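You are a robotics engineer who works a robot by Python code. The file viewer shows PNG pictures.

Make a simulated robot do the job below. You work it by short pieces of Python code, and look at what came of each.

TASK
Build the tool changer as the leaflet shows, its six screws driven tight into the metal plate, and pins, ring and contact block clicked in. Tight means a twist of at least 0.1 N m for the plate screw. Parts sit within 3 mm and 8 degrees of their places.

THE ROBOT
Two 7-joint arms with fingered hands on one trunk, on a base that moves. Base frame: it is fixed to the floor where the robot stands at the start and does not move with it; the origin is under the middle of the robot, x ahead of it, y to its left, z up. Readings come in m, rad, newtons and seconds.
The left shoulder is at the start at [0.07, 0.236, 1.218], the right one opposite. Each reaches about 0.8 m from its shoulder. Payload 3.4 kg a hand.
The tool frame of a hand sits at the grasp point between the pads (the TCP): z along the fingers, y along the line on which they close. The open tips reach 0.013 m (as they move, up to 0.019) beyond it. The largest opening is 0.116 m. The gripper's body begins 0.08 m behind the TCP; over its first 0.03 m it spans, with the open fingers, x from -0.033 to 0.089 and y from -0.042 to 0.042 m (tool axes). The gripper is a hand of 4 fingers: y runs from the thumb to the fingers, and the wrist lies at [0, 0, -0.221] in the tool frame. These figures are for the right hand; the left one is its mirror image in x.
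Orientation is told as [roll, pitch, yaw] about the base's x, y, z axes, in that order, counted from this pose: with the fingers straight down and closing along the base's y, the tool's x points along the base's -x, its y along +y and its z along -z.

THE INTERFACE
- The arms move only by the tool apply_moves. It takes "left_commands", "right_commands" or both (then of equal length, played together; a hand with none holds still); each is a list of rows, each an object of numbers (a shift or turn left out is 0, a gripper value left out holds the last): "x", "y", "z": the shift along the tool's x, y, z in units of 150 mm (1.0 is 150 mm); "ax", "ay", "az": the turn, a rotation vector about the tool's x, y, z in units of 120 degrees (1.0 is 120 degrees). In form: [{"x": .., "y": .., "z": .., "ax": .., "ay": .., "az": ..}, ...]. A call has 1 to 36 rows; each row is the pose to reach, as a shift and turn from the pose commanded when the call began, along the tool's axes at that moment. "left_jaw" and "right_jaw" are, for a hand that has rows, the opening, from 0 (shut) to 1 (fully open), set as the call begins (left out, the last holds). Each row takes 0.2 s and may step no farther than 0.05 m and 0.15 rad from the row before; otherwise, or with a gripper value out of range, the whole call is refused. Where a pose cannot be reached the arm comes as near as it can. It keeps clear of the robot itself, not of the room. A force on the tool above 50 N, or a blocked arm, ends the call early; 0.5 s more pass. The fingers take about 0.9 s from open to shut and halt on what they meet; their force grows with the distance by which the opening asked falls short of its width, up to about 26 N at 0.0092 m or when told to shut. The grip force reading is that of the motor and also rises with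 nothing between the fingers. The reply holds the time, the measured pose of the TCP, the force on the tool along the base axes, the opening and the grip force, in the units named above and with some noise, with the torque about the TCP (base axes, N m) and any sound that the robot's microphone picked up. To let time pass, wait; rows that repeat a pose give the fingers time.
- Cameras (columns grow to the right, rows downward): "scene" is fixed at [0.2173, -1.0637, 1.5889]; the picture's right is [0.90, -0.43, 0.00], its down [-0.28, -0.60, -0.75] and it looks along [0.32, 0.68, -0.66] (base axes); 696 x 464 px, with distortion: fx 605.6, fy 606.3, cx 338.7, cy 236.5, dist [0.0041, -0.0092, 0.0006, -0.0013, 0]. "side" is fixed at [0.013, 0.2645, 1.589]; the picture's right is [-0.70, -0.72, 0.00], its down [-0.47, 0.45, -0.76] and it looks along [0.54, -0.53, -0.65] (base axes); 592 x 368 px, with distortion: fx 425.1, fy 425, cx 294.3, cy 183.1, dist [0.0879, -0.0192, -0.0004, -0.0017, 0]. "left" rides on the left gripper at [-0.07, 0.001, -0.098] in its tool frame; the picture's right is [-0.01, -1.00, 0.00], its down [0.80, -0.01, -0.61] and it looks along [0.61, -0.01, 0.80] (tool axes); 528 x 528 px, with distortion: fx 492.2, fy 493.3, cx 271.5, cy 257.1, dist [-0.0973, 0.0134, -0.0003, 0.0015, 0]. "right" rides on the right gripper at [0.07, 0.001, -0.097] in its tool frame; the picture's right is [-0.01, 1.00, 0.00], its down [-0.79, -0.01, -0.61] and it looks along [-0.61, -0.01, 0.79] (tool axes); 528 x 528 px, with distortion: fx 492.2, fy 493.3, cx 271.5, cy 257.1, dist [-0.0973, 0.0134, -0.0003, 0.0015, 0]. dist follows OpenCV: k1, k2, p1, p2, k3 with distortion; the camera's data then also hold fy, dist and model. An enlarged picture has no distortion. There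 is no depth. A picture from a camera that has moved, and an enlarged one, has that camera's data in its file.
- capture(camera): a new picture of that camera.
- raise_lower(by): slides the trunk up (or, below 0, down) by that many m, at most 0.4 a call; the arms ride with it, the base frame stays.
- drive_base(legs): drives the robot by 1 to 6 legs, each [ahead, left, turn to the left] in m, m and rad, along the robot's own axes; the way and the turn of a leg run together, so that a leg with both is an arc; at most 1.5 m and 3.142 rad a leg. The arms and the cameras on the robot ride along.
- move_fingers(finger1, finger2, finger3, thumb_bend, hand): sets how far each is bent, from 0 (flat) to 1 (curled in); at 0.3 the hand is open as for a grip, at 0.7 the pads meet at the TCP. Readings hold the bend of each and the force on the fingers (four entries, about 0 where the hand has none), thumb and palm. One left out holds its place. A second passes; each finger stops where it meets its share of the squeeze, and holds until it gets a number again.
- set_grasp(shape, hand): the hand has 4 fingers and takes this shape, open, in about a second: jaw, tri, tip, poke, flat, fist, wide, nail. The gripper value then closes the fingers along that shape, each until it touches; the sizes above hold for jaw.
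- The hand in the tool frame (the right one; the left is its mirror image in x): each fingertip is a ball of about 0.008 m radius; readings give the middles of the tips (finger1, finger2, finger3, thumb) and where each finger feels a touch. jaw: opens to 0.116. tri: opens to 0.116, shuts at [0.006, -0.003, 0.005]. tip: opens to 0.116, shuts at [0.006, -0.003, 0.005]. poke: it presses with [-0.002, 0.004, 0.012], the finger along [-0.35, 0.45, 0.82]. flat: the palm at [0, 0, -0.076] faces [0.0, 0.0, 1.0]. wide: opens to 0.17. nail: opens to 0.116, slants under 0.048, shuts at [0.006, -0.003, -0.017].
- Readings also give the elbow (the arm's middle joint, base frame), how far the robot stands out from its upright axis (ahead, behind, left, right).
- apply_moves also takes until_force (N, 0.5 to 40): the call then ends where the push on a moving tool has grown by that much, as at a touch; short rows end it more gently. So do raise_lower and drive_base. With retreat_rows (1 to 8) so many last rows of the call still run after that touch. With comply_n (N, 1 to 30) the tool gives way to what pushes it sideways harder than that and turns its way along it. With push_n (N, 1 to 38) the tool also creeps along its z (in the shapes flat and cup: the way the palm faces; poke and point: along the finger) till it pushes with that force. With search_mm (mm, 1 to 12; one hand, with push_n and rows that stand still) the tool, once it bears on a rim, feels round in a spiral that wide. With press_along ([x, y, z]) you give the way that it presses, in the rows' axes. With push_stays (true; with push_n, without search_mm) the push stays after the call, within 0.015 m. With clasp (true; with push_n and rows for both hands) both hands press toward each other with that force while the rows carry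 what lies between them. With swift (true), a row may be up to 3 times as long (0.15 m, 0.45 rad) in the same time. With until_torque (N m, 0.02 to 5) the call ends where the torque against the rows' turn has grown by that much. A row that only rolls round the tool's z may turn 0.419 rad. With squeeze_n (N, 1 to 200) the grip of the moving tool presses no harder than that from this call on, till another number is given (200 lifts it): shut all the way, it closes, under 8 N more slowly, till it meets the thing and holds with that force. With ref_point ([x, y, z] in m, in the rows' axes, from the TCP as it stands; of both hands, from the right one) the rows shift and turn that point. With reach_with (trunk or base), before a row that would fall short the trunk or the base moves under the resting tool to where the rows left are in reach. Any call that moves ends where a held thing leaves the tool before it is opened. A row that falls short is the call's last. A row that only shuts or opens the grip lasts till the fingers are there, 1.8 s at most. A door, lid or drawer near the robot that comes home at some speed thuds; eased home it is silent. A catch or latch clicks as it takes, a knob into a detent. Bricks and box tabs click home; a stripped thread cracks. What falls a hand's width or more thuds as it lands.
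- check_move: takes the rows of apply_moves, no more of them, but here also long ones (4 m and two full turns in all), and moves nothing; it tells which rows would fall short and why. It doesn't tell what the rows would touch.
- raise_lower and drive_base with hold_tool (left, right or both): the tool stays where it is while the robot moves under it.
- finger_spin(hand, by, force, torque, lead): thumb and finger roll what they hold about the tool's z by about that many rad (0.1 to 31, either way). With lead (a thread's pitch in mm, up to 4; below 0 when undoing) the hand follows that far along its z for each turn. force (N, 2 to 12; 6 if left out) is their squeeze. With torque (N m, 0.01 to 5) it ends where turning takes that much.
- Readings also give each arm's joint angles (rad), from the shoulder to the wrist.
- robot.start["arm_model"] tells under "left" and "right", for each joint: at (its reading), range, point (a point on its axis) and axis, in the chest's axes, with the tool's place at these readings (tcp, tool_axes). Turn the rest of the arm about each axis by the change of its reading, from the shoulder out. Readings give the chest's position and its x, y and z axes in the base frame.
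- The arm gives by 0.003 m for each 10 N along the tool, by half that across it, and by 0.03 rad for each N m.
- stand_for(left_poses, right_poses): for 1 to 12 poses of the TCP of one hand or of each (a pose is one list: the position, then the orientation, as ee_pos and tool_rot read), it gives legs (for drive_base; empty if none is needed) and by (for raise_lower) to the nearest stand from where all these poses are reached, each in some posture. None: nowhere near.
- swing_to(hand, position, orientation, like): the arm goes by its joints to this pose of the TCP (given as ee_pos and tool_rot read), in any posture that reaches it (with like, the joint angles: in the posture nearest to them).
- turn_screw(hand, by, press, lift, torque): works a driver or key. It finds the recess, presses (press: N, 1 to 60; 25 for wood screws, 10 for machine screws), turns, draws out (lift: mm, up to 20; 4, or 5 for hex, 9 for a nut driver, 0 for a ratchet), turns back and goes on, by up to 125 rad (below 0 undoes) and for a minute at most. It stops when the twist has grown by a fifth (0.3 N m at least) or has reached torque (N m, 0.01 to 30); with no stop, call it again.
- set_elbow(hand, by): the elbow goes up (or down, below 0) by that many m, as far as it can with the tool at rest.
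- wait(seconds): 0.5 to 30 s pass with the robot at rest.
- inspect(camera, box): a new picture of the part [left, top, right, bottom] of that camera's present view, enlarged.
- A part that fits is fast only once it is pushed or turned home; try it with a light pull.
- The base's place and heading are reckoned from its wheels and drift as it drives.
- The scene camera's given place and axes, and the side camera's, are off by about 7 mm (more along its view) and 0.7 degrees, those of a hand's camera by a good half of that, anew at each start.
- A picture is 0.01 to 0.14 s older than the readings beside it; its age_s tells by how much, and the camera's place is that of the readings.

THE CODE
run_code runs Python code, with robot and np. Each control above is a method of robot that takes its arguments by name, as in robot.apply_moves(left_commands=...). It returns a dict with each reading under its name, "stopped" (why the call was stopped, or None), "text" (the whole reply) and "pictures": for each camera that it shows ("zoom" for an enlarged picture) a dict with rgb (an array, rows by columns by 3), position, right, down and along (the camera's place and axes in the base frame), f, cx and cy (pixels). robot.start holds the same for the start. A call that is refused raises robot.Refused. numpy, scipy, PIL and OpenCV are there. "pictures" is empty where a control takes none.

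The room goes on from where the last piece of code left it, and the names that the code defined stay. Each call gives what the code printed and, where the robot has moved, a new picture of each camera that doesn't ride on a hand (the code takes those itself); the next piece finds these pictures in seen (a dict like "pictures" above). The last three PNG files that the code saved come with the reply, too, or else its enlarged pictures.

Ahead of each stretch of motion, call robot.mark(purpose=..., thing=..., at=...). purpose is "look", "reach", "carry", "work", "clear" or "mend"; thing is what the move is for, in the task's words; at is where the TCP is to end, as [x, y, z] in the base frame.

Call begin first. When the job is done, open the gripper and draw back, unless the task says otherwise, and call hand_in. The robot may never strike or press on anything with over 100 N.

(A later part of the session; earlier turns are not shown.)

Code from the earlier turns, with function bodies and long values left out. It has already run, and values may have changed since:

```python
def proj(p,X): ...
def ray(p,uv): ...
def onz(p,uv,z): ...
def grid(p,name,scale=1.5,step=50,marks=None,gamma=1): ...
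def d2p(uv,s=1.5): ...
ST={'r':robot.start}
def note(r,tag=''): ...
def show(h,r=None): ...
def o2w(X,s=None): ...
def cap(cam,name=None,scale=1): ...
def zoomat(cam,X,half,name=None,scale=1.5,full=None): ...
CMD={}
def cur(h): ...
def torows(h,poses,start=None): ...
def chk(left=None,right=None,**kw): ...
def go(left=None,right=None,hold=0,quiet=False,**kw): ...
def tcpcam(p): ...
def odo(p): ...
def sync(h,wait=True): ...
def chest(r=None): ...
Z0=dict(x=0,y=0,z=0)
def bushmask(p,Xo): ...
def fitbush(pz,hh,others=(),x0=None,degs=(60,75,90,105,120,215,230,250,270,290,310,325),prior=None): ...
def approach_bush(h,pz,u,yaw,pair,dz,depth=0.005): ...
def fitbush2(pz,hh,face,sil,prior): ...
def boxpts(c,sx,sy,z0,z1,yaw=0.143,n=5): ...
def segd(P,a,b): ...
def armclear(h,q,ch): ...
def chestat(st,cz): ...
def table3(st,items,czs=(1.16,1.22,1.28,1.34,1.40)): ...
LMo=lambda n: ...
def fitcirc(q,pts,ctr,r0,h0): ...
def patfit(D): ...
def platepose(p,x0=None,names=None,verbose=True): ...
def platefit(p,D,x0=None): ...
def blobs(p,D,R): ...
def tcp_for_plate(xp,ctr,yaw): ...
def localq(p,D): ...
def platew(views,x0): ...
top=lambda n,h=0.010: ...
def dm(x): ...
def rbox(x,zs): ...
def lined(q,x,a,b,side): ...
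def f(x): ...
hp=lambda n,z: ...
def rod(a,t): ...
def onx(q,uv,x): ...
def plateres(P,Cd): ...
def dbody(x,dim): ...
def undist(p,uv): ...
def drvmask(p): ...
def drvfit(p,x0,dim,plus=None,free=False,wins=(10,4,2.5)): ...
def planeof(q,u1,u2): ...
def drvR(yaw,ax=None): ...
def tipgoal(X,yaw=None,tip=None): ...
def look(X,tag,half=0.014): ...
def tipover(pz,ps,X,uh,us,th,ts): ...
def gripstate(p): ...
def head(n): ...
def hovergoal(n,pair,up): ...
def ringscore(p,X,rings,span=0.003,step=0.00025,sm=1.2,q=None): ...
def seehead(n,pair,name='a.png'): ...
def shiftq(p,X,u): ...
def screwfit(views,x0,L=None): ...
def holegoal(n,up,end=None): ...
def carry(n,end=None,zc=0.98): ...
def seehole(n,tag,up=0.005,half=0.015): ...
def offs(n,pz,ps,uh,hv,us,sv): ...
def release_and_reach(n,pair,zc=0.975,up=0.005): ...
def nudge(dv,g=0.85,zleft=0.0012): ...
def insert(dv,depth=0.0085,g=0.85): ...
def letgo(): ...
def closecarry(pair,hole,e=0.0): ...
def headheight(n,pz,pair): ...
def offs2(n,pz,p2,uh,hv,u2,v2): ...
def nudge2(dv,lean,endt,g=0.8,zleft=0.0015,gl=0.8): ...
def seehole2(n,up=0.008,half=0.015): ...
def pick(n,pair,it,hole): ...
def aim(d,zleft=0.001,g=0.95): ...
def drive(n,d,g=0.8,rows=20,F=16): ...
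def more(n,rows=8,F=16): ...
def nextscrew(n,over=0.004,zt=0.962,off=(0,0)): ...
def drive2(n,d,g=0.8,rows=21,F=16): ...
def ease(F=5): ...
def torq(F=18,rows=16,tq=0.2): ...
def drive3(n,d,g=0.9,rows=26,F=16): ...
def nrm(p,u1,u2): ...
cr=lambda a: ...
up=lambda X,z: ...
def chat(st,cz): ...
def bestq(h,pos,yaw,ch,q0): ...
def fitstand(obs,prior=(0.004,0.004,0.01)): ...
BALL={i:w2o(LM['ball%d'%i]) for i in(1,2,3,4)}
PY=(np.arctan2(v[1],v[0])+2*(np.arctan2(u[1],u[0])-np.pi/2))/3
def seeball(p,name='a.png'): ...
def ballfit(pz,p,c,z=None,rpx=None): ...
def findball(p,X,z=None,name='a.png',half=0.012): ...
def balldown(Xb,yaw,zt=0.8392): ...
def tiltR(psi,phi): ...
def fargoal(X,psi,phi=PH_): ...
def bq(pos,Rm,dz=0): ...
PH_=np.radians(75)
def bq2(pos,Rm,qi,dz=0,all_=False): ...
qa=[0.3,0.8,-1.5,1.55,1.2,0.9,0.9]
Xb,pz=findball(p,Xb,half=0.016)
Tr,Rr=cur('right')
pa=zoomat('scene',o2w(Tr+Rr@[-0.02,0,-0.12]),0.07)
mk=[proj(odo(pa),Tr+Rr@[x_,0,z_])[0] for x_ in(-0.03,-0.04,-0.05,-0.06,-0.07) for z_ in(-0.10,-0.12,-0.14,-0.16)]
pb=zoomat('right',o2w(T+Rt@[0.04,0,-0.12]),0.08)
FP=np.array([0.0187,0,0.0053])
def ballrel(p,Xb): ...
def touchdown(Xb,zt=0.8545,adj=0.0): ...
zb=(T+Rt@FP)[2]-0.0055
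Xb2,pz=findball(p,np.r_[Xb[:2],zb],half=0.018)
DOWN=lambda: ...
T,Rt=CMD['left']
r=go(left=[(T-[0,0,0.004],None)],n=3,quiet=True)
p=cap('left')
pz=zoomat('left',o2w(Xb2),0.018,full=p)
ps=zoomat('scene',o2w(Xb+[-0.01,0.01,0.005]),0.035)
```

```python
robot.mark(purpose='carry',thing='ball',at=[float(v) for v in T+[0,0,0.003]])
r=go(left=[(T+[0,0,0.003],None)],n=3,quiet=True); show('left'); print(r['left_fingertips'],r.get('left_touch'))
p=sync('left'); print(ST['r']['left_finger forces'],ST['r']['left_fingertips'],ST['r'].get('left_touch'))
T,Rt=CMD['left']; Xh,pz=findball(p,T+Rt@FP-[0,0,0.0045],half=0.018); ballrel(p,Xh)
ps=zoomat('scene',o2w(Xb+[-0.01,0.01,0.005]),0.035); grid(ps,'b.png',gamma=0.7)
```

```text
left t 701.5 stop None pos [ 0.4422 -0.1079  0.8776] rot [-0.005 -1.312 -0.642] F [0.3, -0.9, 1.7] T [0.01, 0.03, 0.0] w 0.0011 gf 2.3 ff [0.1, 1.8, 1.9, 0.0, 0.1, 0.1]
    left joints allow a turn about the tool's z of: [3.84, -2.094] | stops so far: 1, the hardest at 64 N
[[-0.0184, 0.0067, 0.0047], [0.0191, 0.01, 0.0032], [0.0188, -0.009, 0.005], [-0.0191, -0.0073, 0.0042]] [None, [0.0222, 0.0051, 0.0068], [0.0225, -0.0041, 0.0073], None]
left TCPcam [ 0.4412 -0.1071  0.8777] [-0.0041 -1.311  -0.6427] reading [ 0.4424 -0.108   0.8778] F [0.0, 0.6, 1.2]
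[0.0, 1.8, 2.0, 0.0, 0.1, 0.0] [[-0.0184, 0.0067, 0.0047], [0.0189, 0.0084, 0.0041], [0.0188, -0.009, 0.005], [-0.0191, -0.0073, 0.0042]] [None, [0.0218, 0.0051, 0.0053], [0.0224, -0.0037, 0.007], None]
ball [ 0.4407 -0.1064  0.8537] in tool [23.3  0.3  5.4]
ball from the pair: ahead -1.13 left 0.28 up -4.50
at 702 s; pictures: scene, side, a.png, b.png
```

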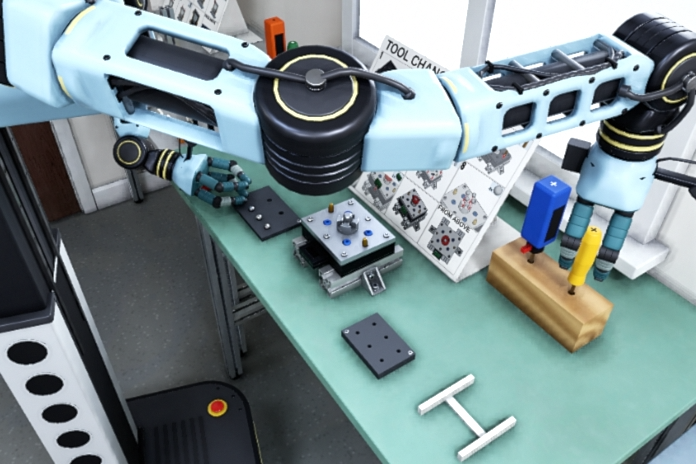

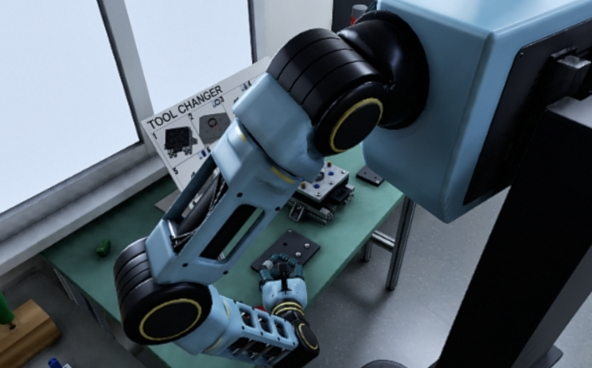

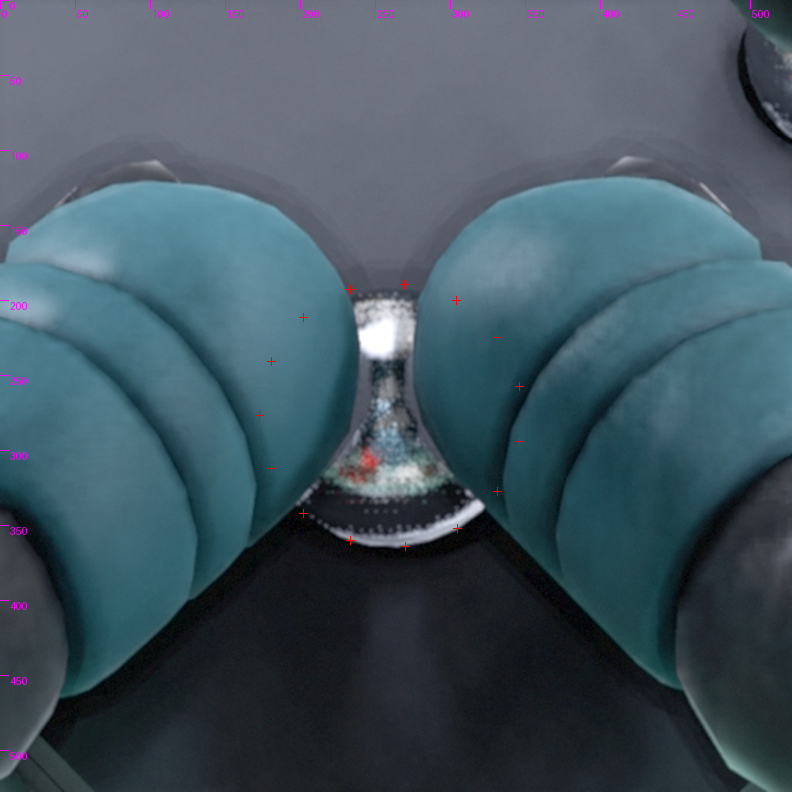

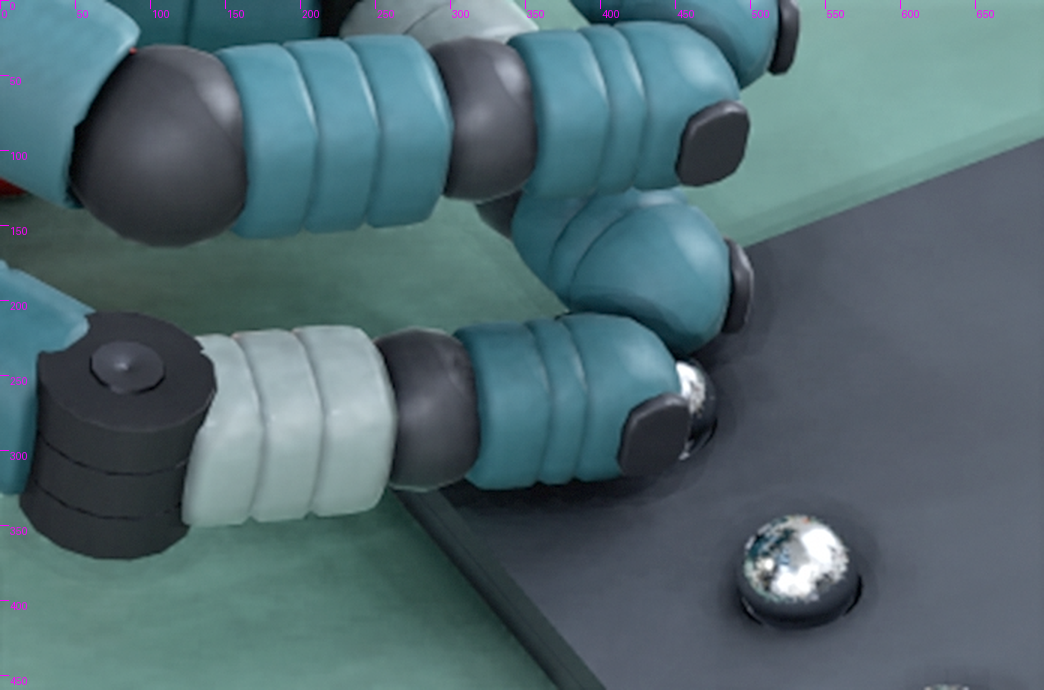

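```python
for i in range(2):
    r=note(robot.wait(seconds=2.0)); print(r['t'],r['left_mean force'],r['left_finger forces'],r['left_finger_force'],r['left_fingertips'][1:3],r.get('left_touch'),r['left_ee_pos'])
p=cap('left'); Xh,pz=findball(p,T+Rt@FP-[0,0,0.0078],half=0.018); ballrel(p,Xh)
```

```text
704.0 [-0.46, 0.0, 1.79] [0.1, 1.9, 2.1, 0.1, 0.1, 0.1] 2.7 [[0.0189, 0.0084, 0.0041], [0.0188, -0.009, 0.005]] [None, [0.022, 0.0048, 0.0062], [0.0224, -0.0042, 0.0073], None] [0.4424, -0.1081, 0.8778]
706.0 [-0.48, 0.15, 1.67] [0.0, 1.9, 2.1, 0.0, 0.1, 0.0] 1.9 [[0.0189, 0.0084, 0.0041], [0.0188, -0.009, 0.005]] [None, [0.0217, 0.0046, 0.0057], [0.0228, -0.0035, 0.0073], None] [0.4424, -0.1081, 0.8778]
ball [ 0.4423 -0.1075  0.8504] in tool [25.9  0.4  8. ]
ball from the pair: ahead 0.76 left 0.40 up -7.70
at 706 s; pictures: scene, side, a.png
```

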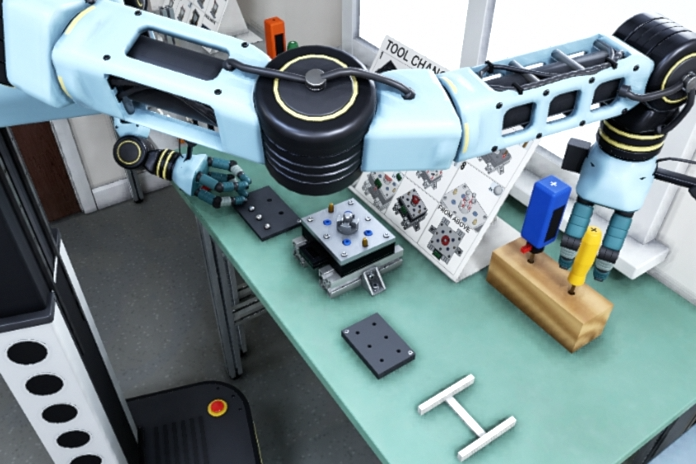

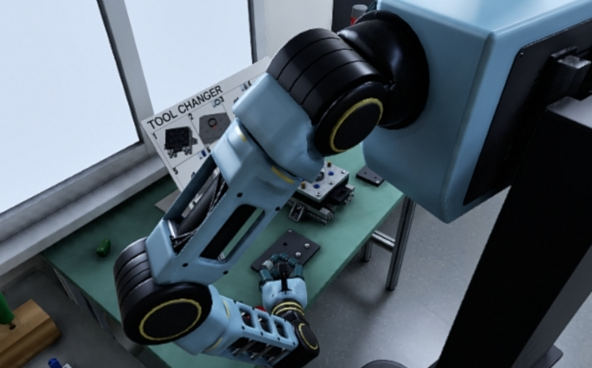

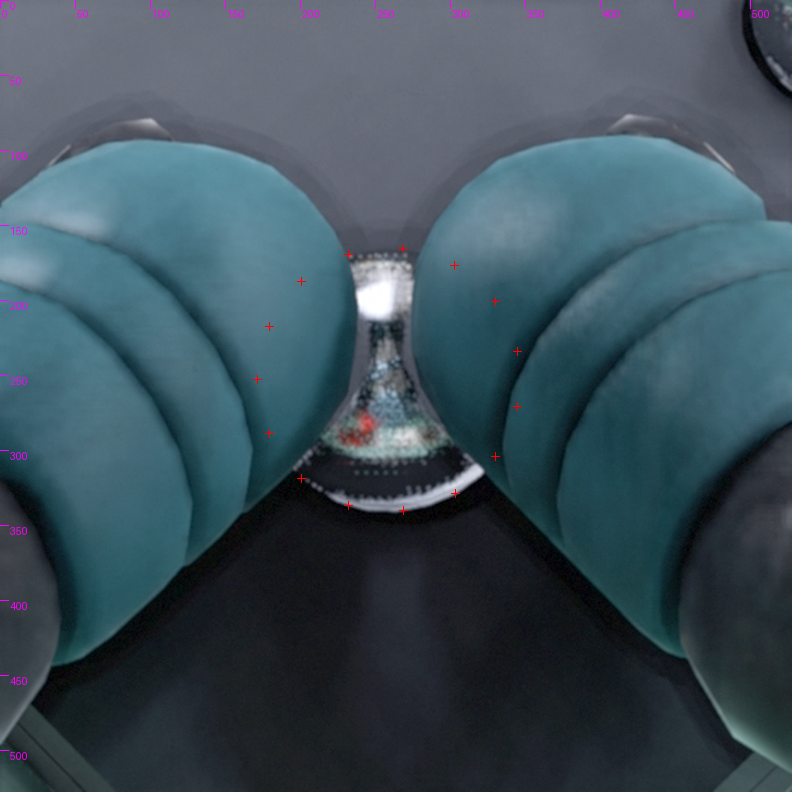

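```python
T,Rt=CMD['left']; robot.mark(purpose='mend',thing='ball',at=[float(v) for v in T-[0,0,0.0035]])
r=go(left=[(T-[0,0,0.0045],None)],n=3,hold=2,quiet=True); show('left'); print(r['left_fingertips'],r.get('left_touch'),r['left_mean force'])
r=note(robot.wait(seconds=1.0)); show('left'); print(r['left_fingertips'],r.get('left_touch'),r['left_mean force'])
p=cap('left'); pz=zoomat('left',o2w(Xb2),0.018,full=p); grid(pz,'a.png',gamma=0.65)
```

```text
left t 707.1 stop None pos [ 0.4411 -0.1062  0.8763] rot [-0.004 -1.316 -0.64 ] F [-2.0, 1.2, 9.5] T [0.04, 0.02, -0.01] w 0.0015 gf 2.5 ff [0.1, 5.7, 5.3, 0.1, 0.0, 0.1]
    left joints allow a turn about the tool's z of: [3.84, -2.094] | stops so far: 1, the hardest at 64 N
[[-0.0184, 0.0067, 0.0047], [0.0191, 0.01, 0.0033], [0.0188, -0.009, 0.005], [-0.0191, -0.0073, 0.0042]] [None, [0.0211, 0.0051, 0.0058], [0.0211, -0.0043, 0.007], None] [-0.75, 1.46, 8.88]
left t 708.1 stop None pos [ 0.4412 -0.1062  0.876 ] rot [-0.006 -1.314 -0.641] F [-1.2, 0.2, 8.2] T [0.04, 0.02, -0.01] w 0.0016 gf 2.9 ff [0.0, 5.4, 5.5, 0.1, 0.0, 0.1]
    stops so far: 1, the hardest at 64 N
[[-0.0184, 0.0067, 0.0047], [0.0191, 0.01, 0.0033], [0.0188, -0.009, 0.005], [-0.0191, -0.0073, 0.0042]] [None, [0.021, 0.0051, 0.0052], [0.0208, -0.0047, 0.0062], None] [-1.21, 1.32, 8.95]
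at 708 s; pictures: scene, side, a.png
```

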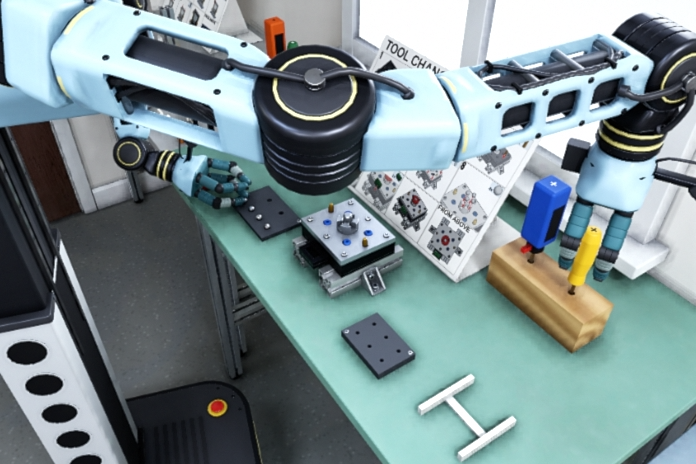

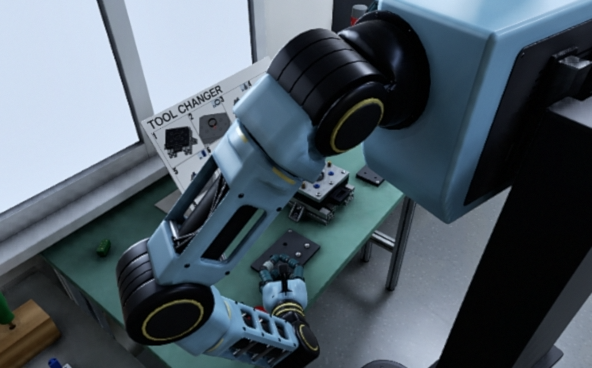

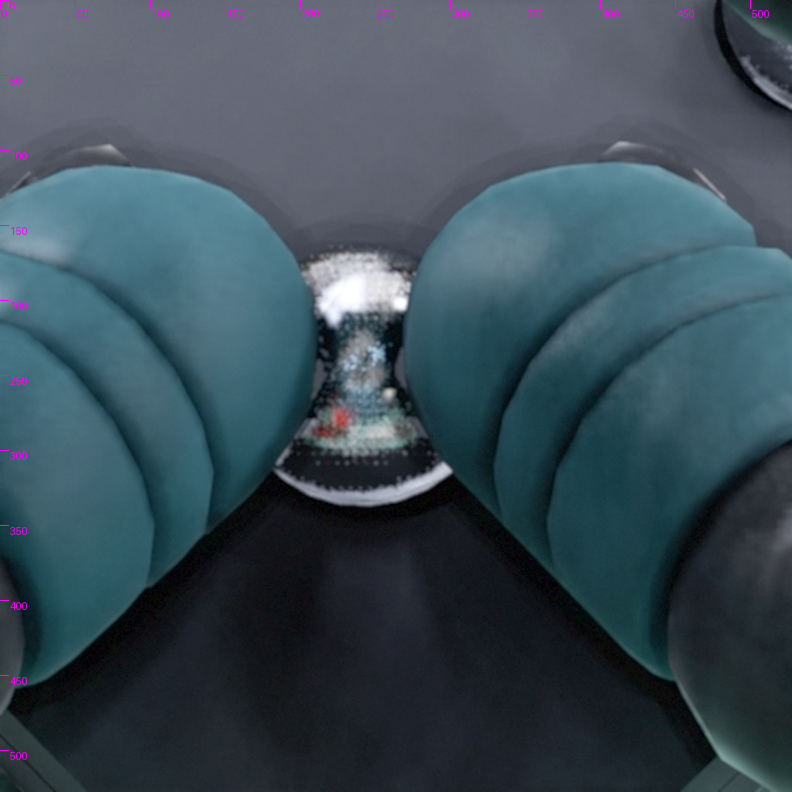

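```python
PH2=np.radians(86.5); PS2=PY; ch=chest()
for i in(1,2,3,4): print('ball',i,bq2(*fargoal(BALL[i]+[0,0,0.003],PS2,PH2),qa))
T,Rt=cur('left'); X0=T+Rt@FP; Xb=np.r_[0.4420,-0.1085,0.8505]
W=[(T+[0,0,0.012],Rt),fargoal(Xb+[0,0,0.032],-0.45,np.radians(77)),fargoal(Xb+[0,0,0.028],PS2-0.1,np.radians(84)),fargoal(Xb+[0,0,0.020],PS2,PH2)]
r=chk(left=W+[fargoal(Xb-[0,0,0.008],PS2,PH2)],v=0.015,rad=0.01)
for i in(2,3,4): r=chk(left=W+[fargoal(BALL[i]+[0,0,0.02],PS2,PH2),fargoal(BALL[i]-[0,0,0.008],PS2,PH2)],v=0.03,rad=0.01)
pe=zoomat('side',o2w(np.array([0.38,-0.15,0.84])),0.12)
E=[np.array([0.33+(0.145-y_)*0.115/0.86,y_,0.8395]) for y_ in np.arange(-0.3,0.05,0.025)]
ps=zoomat('scene',o2w(np.array([0.39,-0.17,0.84])),0.09); grid(ps,'a.png',gamma=0.7,marks=[proj(odo(ps),e)[0] for e in E])
```

```text
ball 1 (array([-0.37,  0.2 , -0.92,  1.1 ,  1.23,  1.42,  0.84]), array([0.17, 0.04, 1.13]), np.float64(0.59), 6)
ball 2 (array([-0.29,  0.14, -1.01,  1.02,  1.3 ,  1.47,  0.8 ]), array([0.19, 0.02, 1.12]), np.float64(0.54), 2)
ball 3 (array([-0.18,  0.07, -1.16,  0.93,  1.43,  1.54,  0.77]), array([ 0.21, -0.  ,  1.12]), np.float64(0.47), 6)
ball 4 (array([-0.08, -0.02, -1.31,  0.8 ,  1.58,  1.6 ,  0.78]), array([ 0.23, -0.03,  1.12]), np.float64(0.38), 2)
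12 rows: every row is in reach
left fingertips at the last pose, as now bent (base frame): [[0.443, -0.102, 0.881], [0.44, -0.099, 0.843], [0.444, -0.117, 0.843], [0.445, -0.115, 0.881]]
11 rows: every row is in reach
left fingertips at the last pose, as now bent (base frame): [[0.448, -0.133, 0.881], [0.446, -0.13, 0.843], [0.449, -0.149, 0.843], [0.45, -0.147, 0.881]]
12 rows: every row is in reach
left fingertips at the last pose, as now bent (base frame): [[0.453, -0.164, 0.881], [0.45, -0.162, 0.843], [0.454, -0.18, 0.843], [0.455, -0.178, 0.881]]
13 rows: every row is in reach
left fingertips at the last pose, as now bent (base frame): [[0.457, -0.196, 0.881], [0.455, -0.194, 0.843], [0.458, -0.212, 0.843], [0.459, -0.21, 0.881]]
at 708 s; pictures: scene, side, a.png
```

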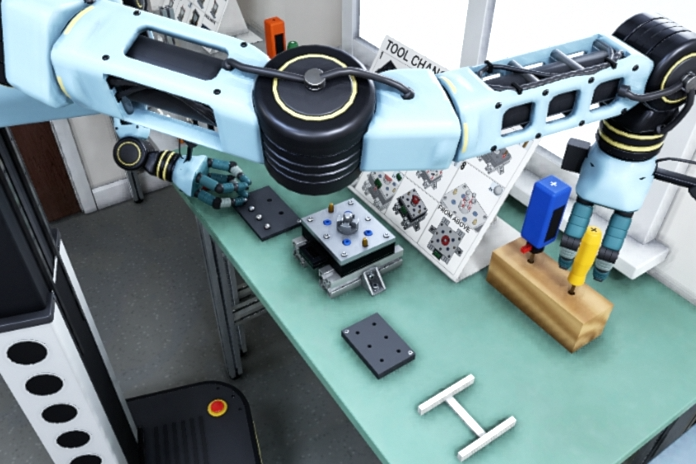

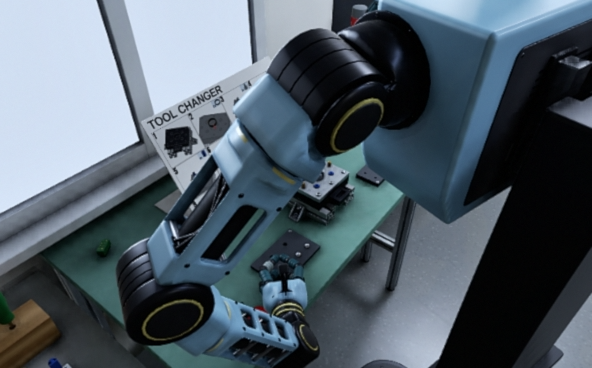

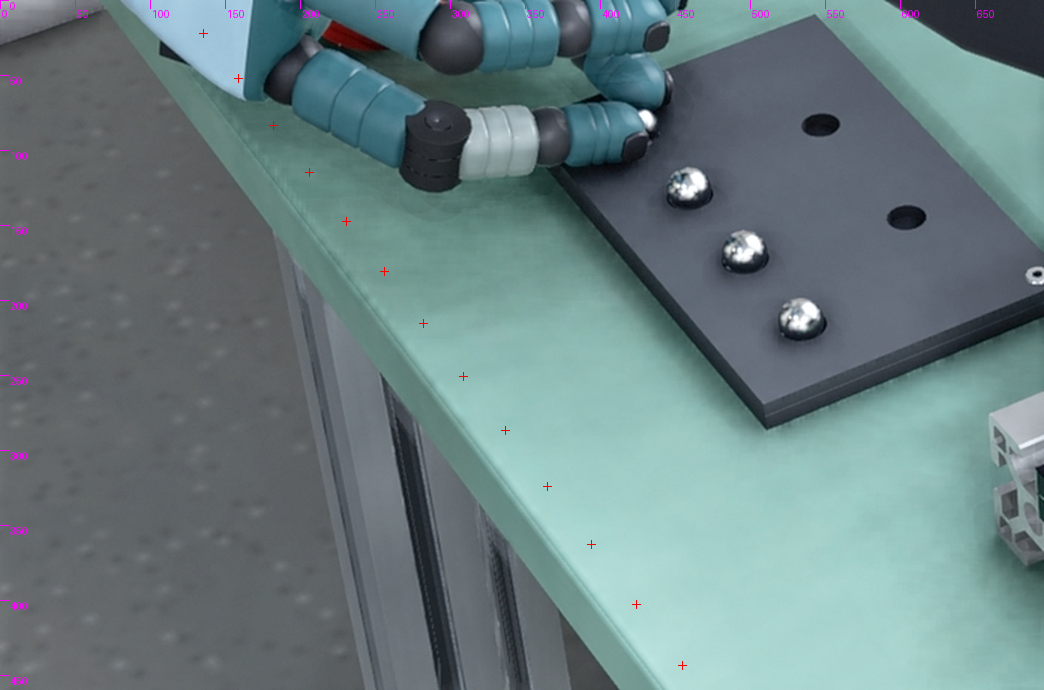

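```python
q=odo(ps); e1=onz(q,d2p((272,212)),0.8395); e2=onz(q,d2p((655,685)),0.8395); u=(e2-e1)/np.linalg.norm(e2-e1); n=np.array([-u[1],u[0],0]); print(e1,e2,[round(float((BALL[i]-e1)@n),4) for i in BALL],np.arctan2(n[1],n[0]))
# box on the right hand, seen from the side by the scene camera
q=odo(pa); Tr,Rr=tcpcam(cap('right'))
def onplane(q,u,yy):
    o,v=ray(q,d2p(u)); o=Rr.T@(o-Tr); v=Rr.T@v; return o+v*(yy-o[1])/v[1]
for yy in(0.008,0.011,0.014): print(yy,[np.round(onplane(q,u_,yy)*1000,1) for u_ in((378,428),(410,309),(505,334))],np.round(onplane(q,(428,278),-yy)*1000,1))
pb=zoomat('scene',o2w(T+Rt@[0.04,0,-0.11]),0.035)
mk=[proj(odo(pb),T+Rt@[x_,y_,z_])[0] for x_ in(0.051,) for y_ in(-0.011,0.011) for z_ in(-0.098,-0.125)]
grid(pb,'a.png',gamma=0.6,marks=mk)
```

```text
[ 0.3457 -0.0874  0.8395] [ 0.3813 -0.3036  0.8395] [0.0925, 0.0918, 0.0911, 0.0903] 0.16346675010823186
0.008 [array([-50.7,   8. , -96.3]), array([ -50.9,    8. , -126.1]), array([ -31.9,    8. , -126.1])] [ -51.    -8.  -124.4]
0.011 [array([-50.4,  11. , -98.3]), array([ -50.6,   11. , -128. ]), array([ -31.7,   11. , -128. ])] [ -51.3  -11.  -122.5]
0.014 [array([ -50. ,   14. , -100.4]), array([ -50.2,   14. , -129.9]), array([ -31.4,   14. , -129.9])] [ -51.6  -14.  -120.7]
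at 708 s; pictures: a.png
```

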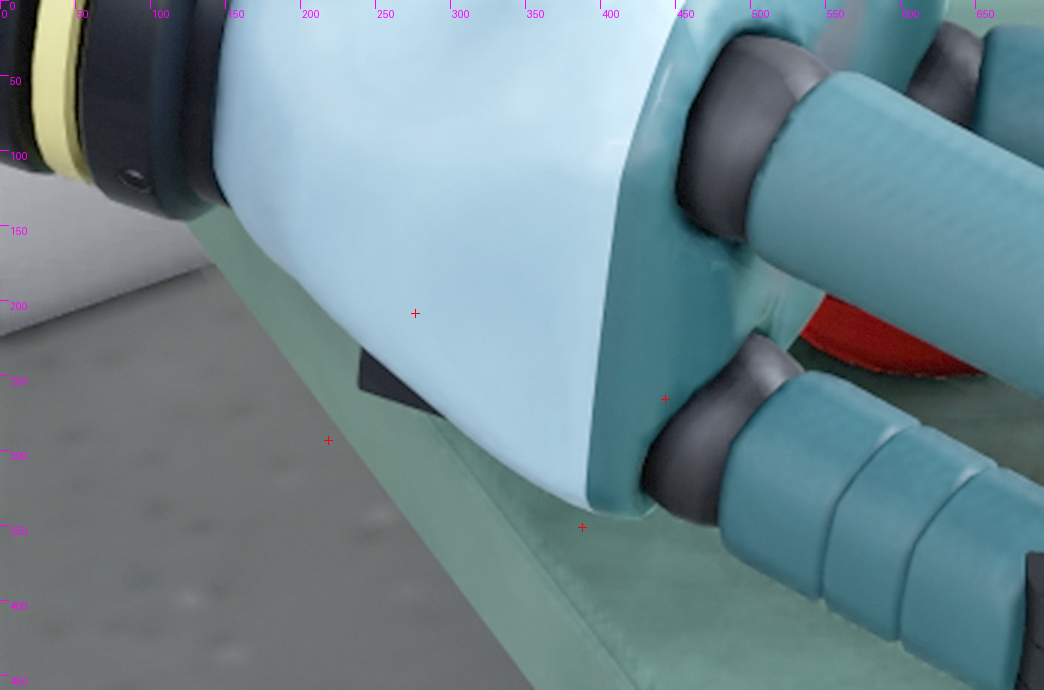

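```python
PS2=0.14; r=ST['r']; T,Rt=cur('left'); CMD['left']=(T-[0,0,0.0003*8.9],Rt)
W=[(T+[0,0,0.012],Rt),fargoal(Xb+[0,0,0.032],-0.45,np.radians(77)),fargoal(Xb+[0,0,0.028],PS2-0.1,np.radians(84)),fargoal(Xb+[0,0,0.020],PS2,PH2)]
robot.mark(purpose='mend',thing='ball',at=[float(v) for v in W[-1][0]])
r=note(robot.apply_moves(left_commands=[Z0],left_jaw=0.115)); show('left')
r=go(left=W,v=0.015,rad=0.01,until_force=6)
p=sync('left'); Xb,pz=findball(p,Xb,half=0.018); ballrel(p,Xb); print(ST['r']['left_fingertips'])
ps=zoomat('scene',o2w(Xb+[-0.06,0.0,0.02]),0.08); grid(ps,'b.png',gamma=0.7); grid(p,'c.png',gamma=0.7)
```

```text
left t 710.3 stop None pos [ 0.4407 -0.1058  0.8766] rot [-0.004 -1.313 -0.643] F [-0.6, 0.0, -0.8] T [0.0, -0.04, 0.04] w 0.014 gf 0.1 ff [0.1, 0.0, 0.1, 0.0, 0.0, 0.1]
    left joints allow a turn about the tool's z of: [3.84, -2.094] | stops so far: 1, the hardest at 64 N
left t 714.1 stop None pos [ 0.4394 -0.1094  0.8927] rot [-0.038 -1.514  0.178] F [-0.7, 0.1, -0.7] T [0.0, 0.01, 0.0] w 0.0145 gf 0.0 ff [0.0, 0.0, 0.0, 0.0, 0.0, 0.1]
    left joints allow a turn about the tool's z of: [3.84, -2.269] | stops so far: 1, the hardest at 64 N
    err mm [ 1.5 -0.3  3.2] mrad [-1.5 -4.6  0.1] q [-0.049, 0.372, -1.527, 1.218, 1.761, 1.749, 0.757] elb [0.2527, 0.0683, 1.1285] chest z 1.3922
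left TCPcam [ 0.4388 -0.1085  0.8908] [-0.0608 -1.514   0.1984] reading [ 0.4394 -0.1089  0.8928] F [-0.4, 0.0, 0.0]
ball [ 0.4414 -0.1095  0.8505] in tool [40.1 -1.3  4.8]
ball from the pair: ahead -1.76 left -1.33 up -21.29
[[-0.019, 0.0141, 0.0057], [0.0187, 0.0146, 0.0057], [0.0189, -0.0152, 0.0051], [-0.0185, -0.0148, 0.0039]]
at 715 s; pictures: scene, side, a.png, b.png, c.png
```

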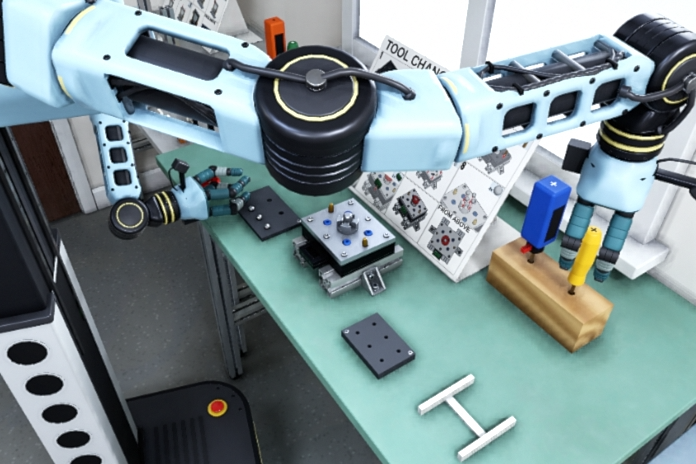

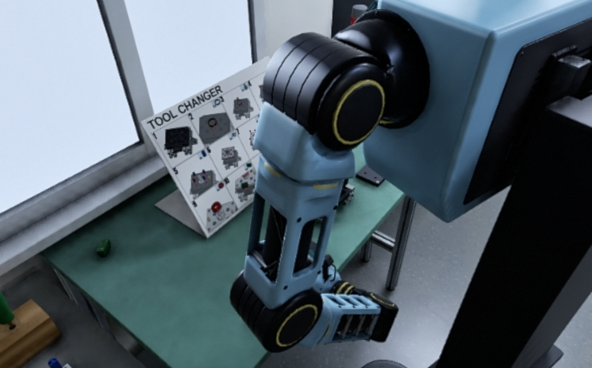

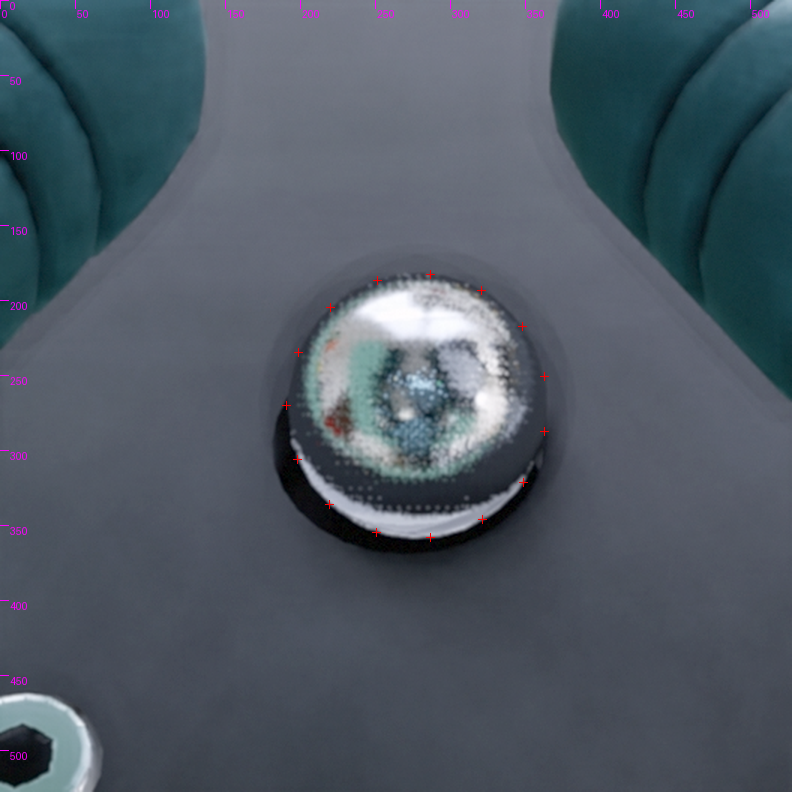

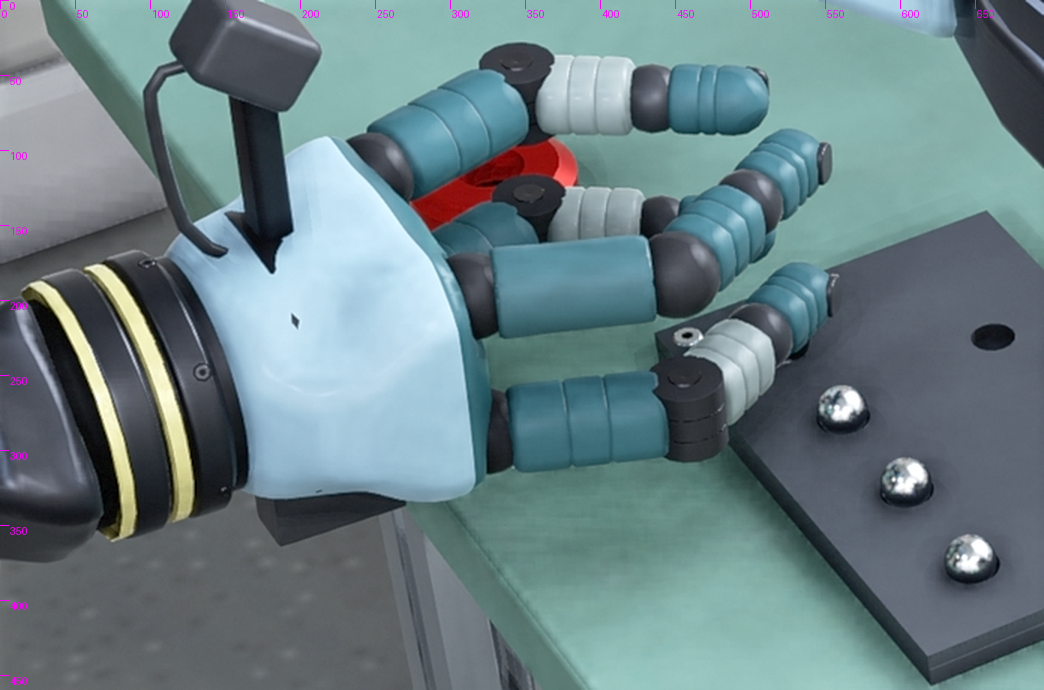

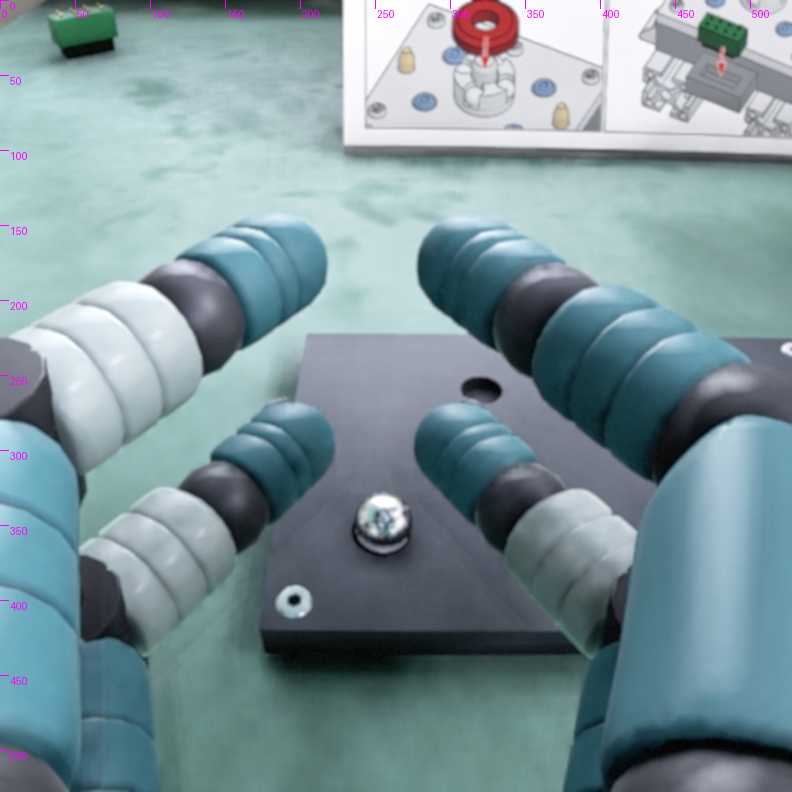

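```python
def touchdown(Xb,zt=0.8545,adj=0.0,phi=None):
    T,Rt=CMD['left']; Rn=tiltR(PS2,PH2 if phi is None else phi); fw=np.array([np.cos(PS2),np.sin(PS2),0])
    G=np.r_[Xb[:2],zt]+adj*fw-Rn@FP; robot.mark(purpose='reach',thing='ball',at=[float(v) for v in G])
    dz=T[2]-G[2]; PS=[(G+(T-G)*[0.3,0.3,0.7],Rn),(G+[0,0,dz*0.42],Rn),(G+[0,0,0.0035],Rn),(G+[0,0,0.0015],Rn),(G,Rn),(G-[0,0,0.0015],Rn)]
    r=note(robot.apply_moves(left_commands=torows('left',PS),until_force=2)); CMD['left']=None; show('left'); print(r.get('left_touch'))
    return sync('left',wait=False)
p=touchdown(Xb,adj=0.0009)
T,Rt=CMD['left']; zb=(T+Rt@FP)[2]-0.005
Xb2,pz=findball(p,np.r_[Xb[:2],zb],half=0.018); ballrel(p,Xb2)
ps=zoomat('scene',o2w(Xb+[-0.04,0.0,0.01]),0.06); grid(ps,'b.png',gamma=0.7)
```

```text
left t 716.6 stop stopped in row 6 (left hand): the force on the tool changed by as much as was asked; the commanded pose now lies on the row's line, as far along as the tool got pos [ 0.4389 -0.1103  0.8741] rot [ 0.061 -1.506  0.077] F [-0.6, 0.8, 2.8] T [-0.01, 0.02, -0.04] w 0.0145 gf 0.1 ff [0.0, 0.8, 1.6, 0.0, 0.0, 0.0]
    left joints allow a turn about the tool's z of: [3.84, -2.094] | stops so far: 1, the hardest at 64 N | stopped in row 6 (left hand): the force on the tool changed by as much as was asked; the commanded pose now lies on the row's line, as far along as the tool got
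[None, [0.0267, 0.0147, 0.0046], [0.027, -0.0267, -0.0126], None]
left TCPcam [ 0.4385 -0.1102  0.8741] [ 0.0641 -1.507   0.0746] reading [ 0.4389 -0.1103  0.8741] F [-0.6, 0.8, 2.8]
ball [ 0.4423 -0.1088  0.8501] in tool [23.7  0.7  5.5]
ball from the pair: ahead -0.15 left 0.75 up -5.00
at 717 s; pictures: scene, side, a.png, b.png
```

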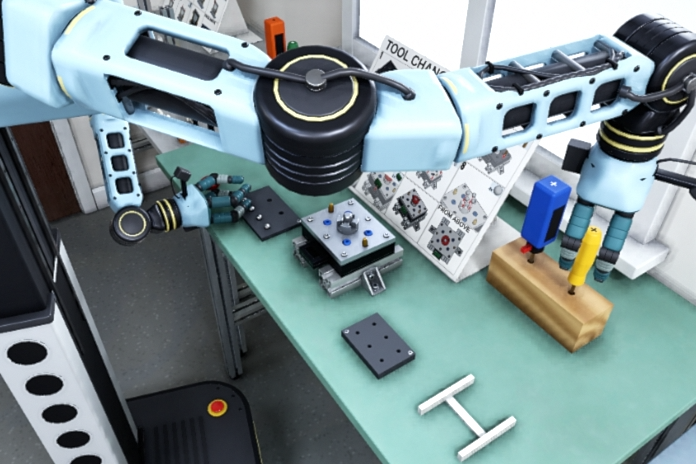

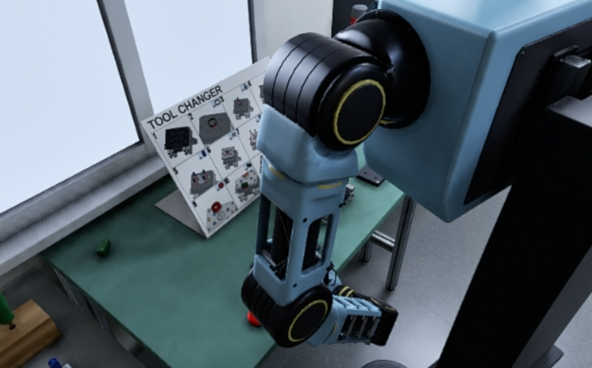

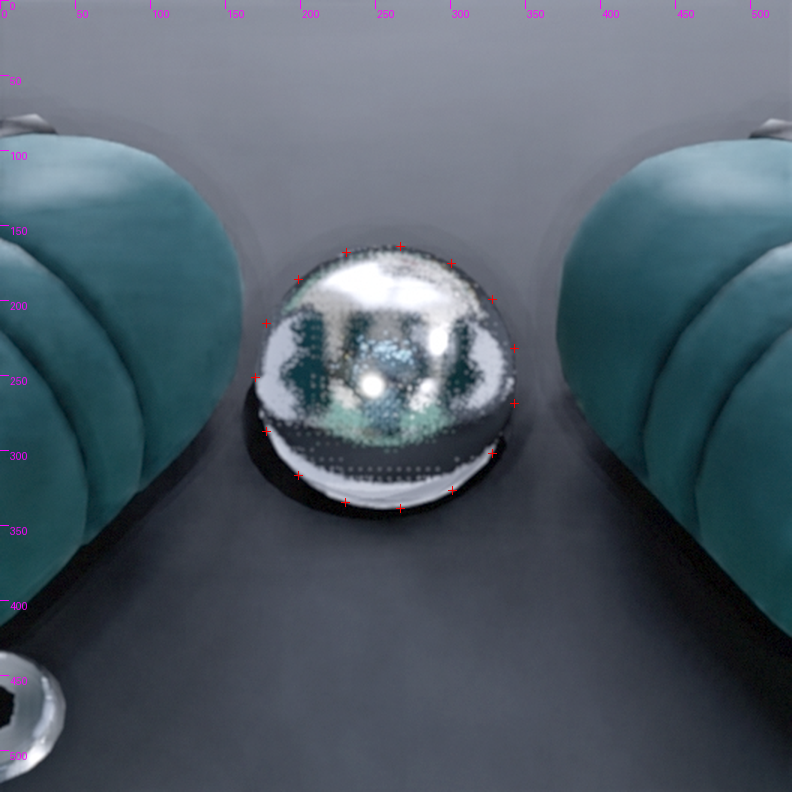

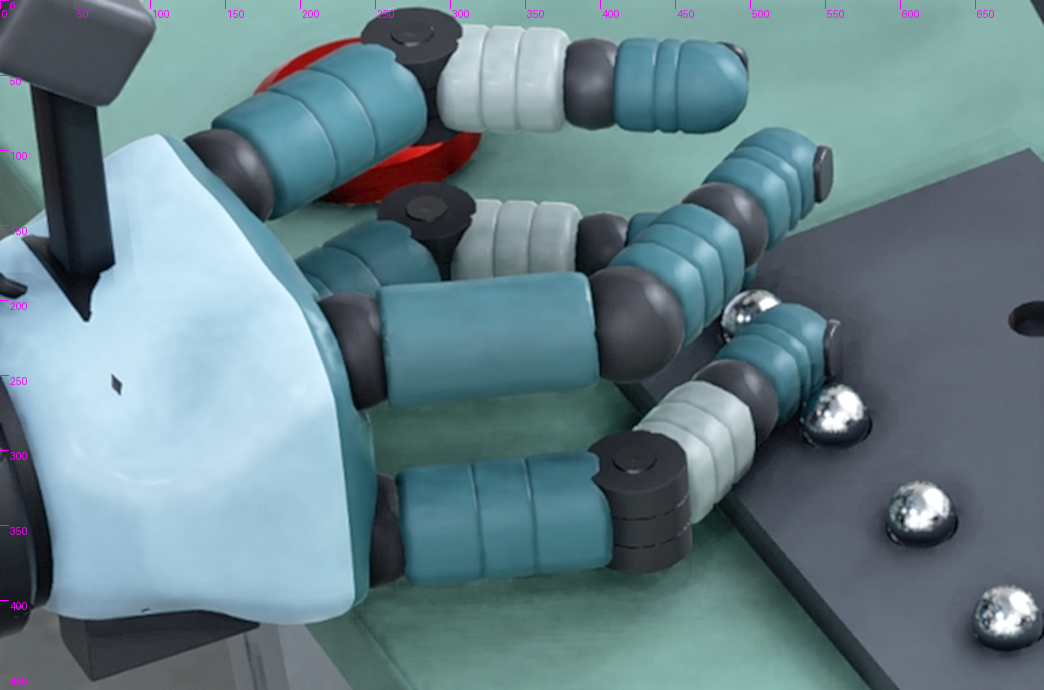

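```python
T,Rt=CMD['left']; robot.mark(purpose='work',thing='ball',at=[float(v) for v in T])
r=note(robot.apply_moves(left_commands=[Z0]*3,left_jaw=0.0,squeeze_n=2.5)); show('left'); print(r['left_fingertips'],r.get('left_touch'))
p0=cap('left'); pz0=zoomat('left',o2w(Xb2),0.018,full=p0); grid(pz0,'b.png',gamma=0.65)
r=go(left=[(T-[0,0,0.0095],None)],n=5,hold=2,quiet=True,until_force=33); show('left'); print(r['left_fingertips'],r.get('left_touch'),r.get('left_mean force'))
p=cap('left'); pz=zoomat('left',o2w(Xb2),0.018,full=p); grid(pz,'a.png',gamma=0.65); print(tcpcam(p0)[0],tcpcam(p)[0])
ps=zoomat('scene',o2w(Xb+[-0.04,0.0,0.01]),0.06); grid(ps,'c.png',gamma=0.7)
```

```text
left t 717.8 stop None pos [ 0.4387 -0.1107  0.8743] rot [ 0.066 -1.508  0.072] F [-0.2, 0.3, 2.2] T [0.04, -0.02, 0.04] w 0.0014 gf 2.8 ff [0.0, 3.2, 3.3, 0.0, 0.0, 0.0]
    left joints allow a turn about the tool's z of: [3.84, -2.094] | stops so far: 1, the hardest at 64 N
[[-0.019, 0.0058, 0.0043], [0.0188, 0.0128, 0.0044], [0.0195, -0.0104, 0.0048], [-0.0187, -0.0071, 0.0035]] [None, [0.021, 0.0065, 0.0059], [0.0219, -0.0053, 0.0062], None]
left t 719.6 stop stopped in row 6 (left hand): the force on the tool changed by as much as was asked; the commanded pose now lies on the row's line, as far along as the tool got pos [ 0.4391 -0.1113  0.874 ] rot [ 0.043 -1.513  0.097] F [-2.3, 1.1, 8.4] T [0.05, 0.08, 0.03] w 0.0018 gf 2.9 ff [0.0, 7.2, 6.8, 0.0, 0.0, 0.0]
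    left joints allow a turn about the tool's z of: [3.84, -2.094] | stops so far: 1, the hardest at 64 N | stopped in row 6 (left hand): the force on the tool changed by as much as was asked; the commanded pose now lies on the row's line, as far along as the tool got
[[-0.019, 0.0058, 0.0043], [0.0185, 0.0131, 0.0051], [0.0195, -0.0104, 0.0048], [-0.0187, -0.0071, 0.0035]] [None, [0.0218, 0.0076, 0.0054], [0.0221, -0.0062, 0.005], None] None
[ 0.4384 -0.1106  0.8743] [ 0.4394 -0.112   0.8726]
at 720 s; pictures: scene, side, b.png, a.png, c.png
```

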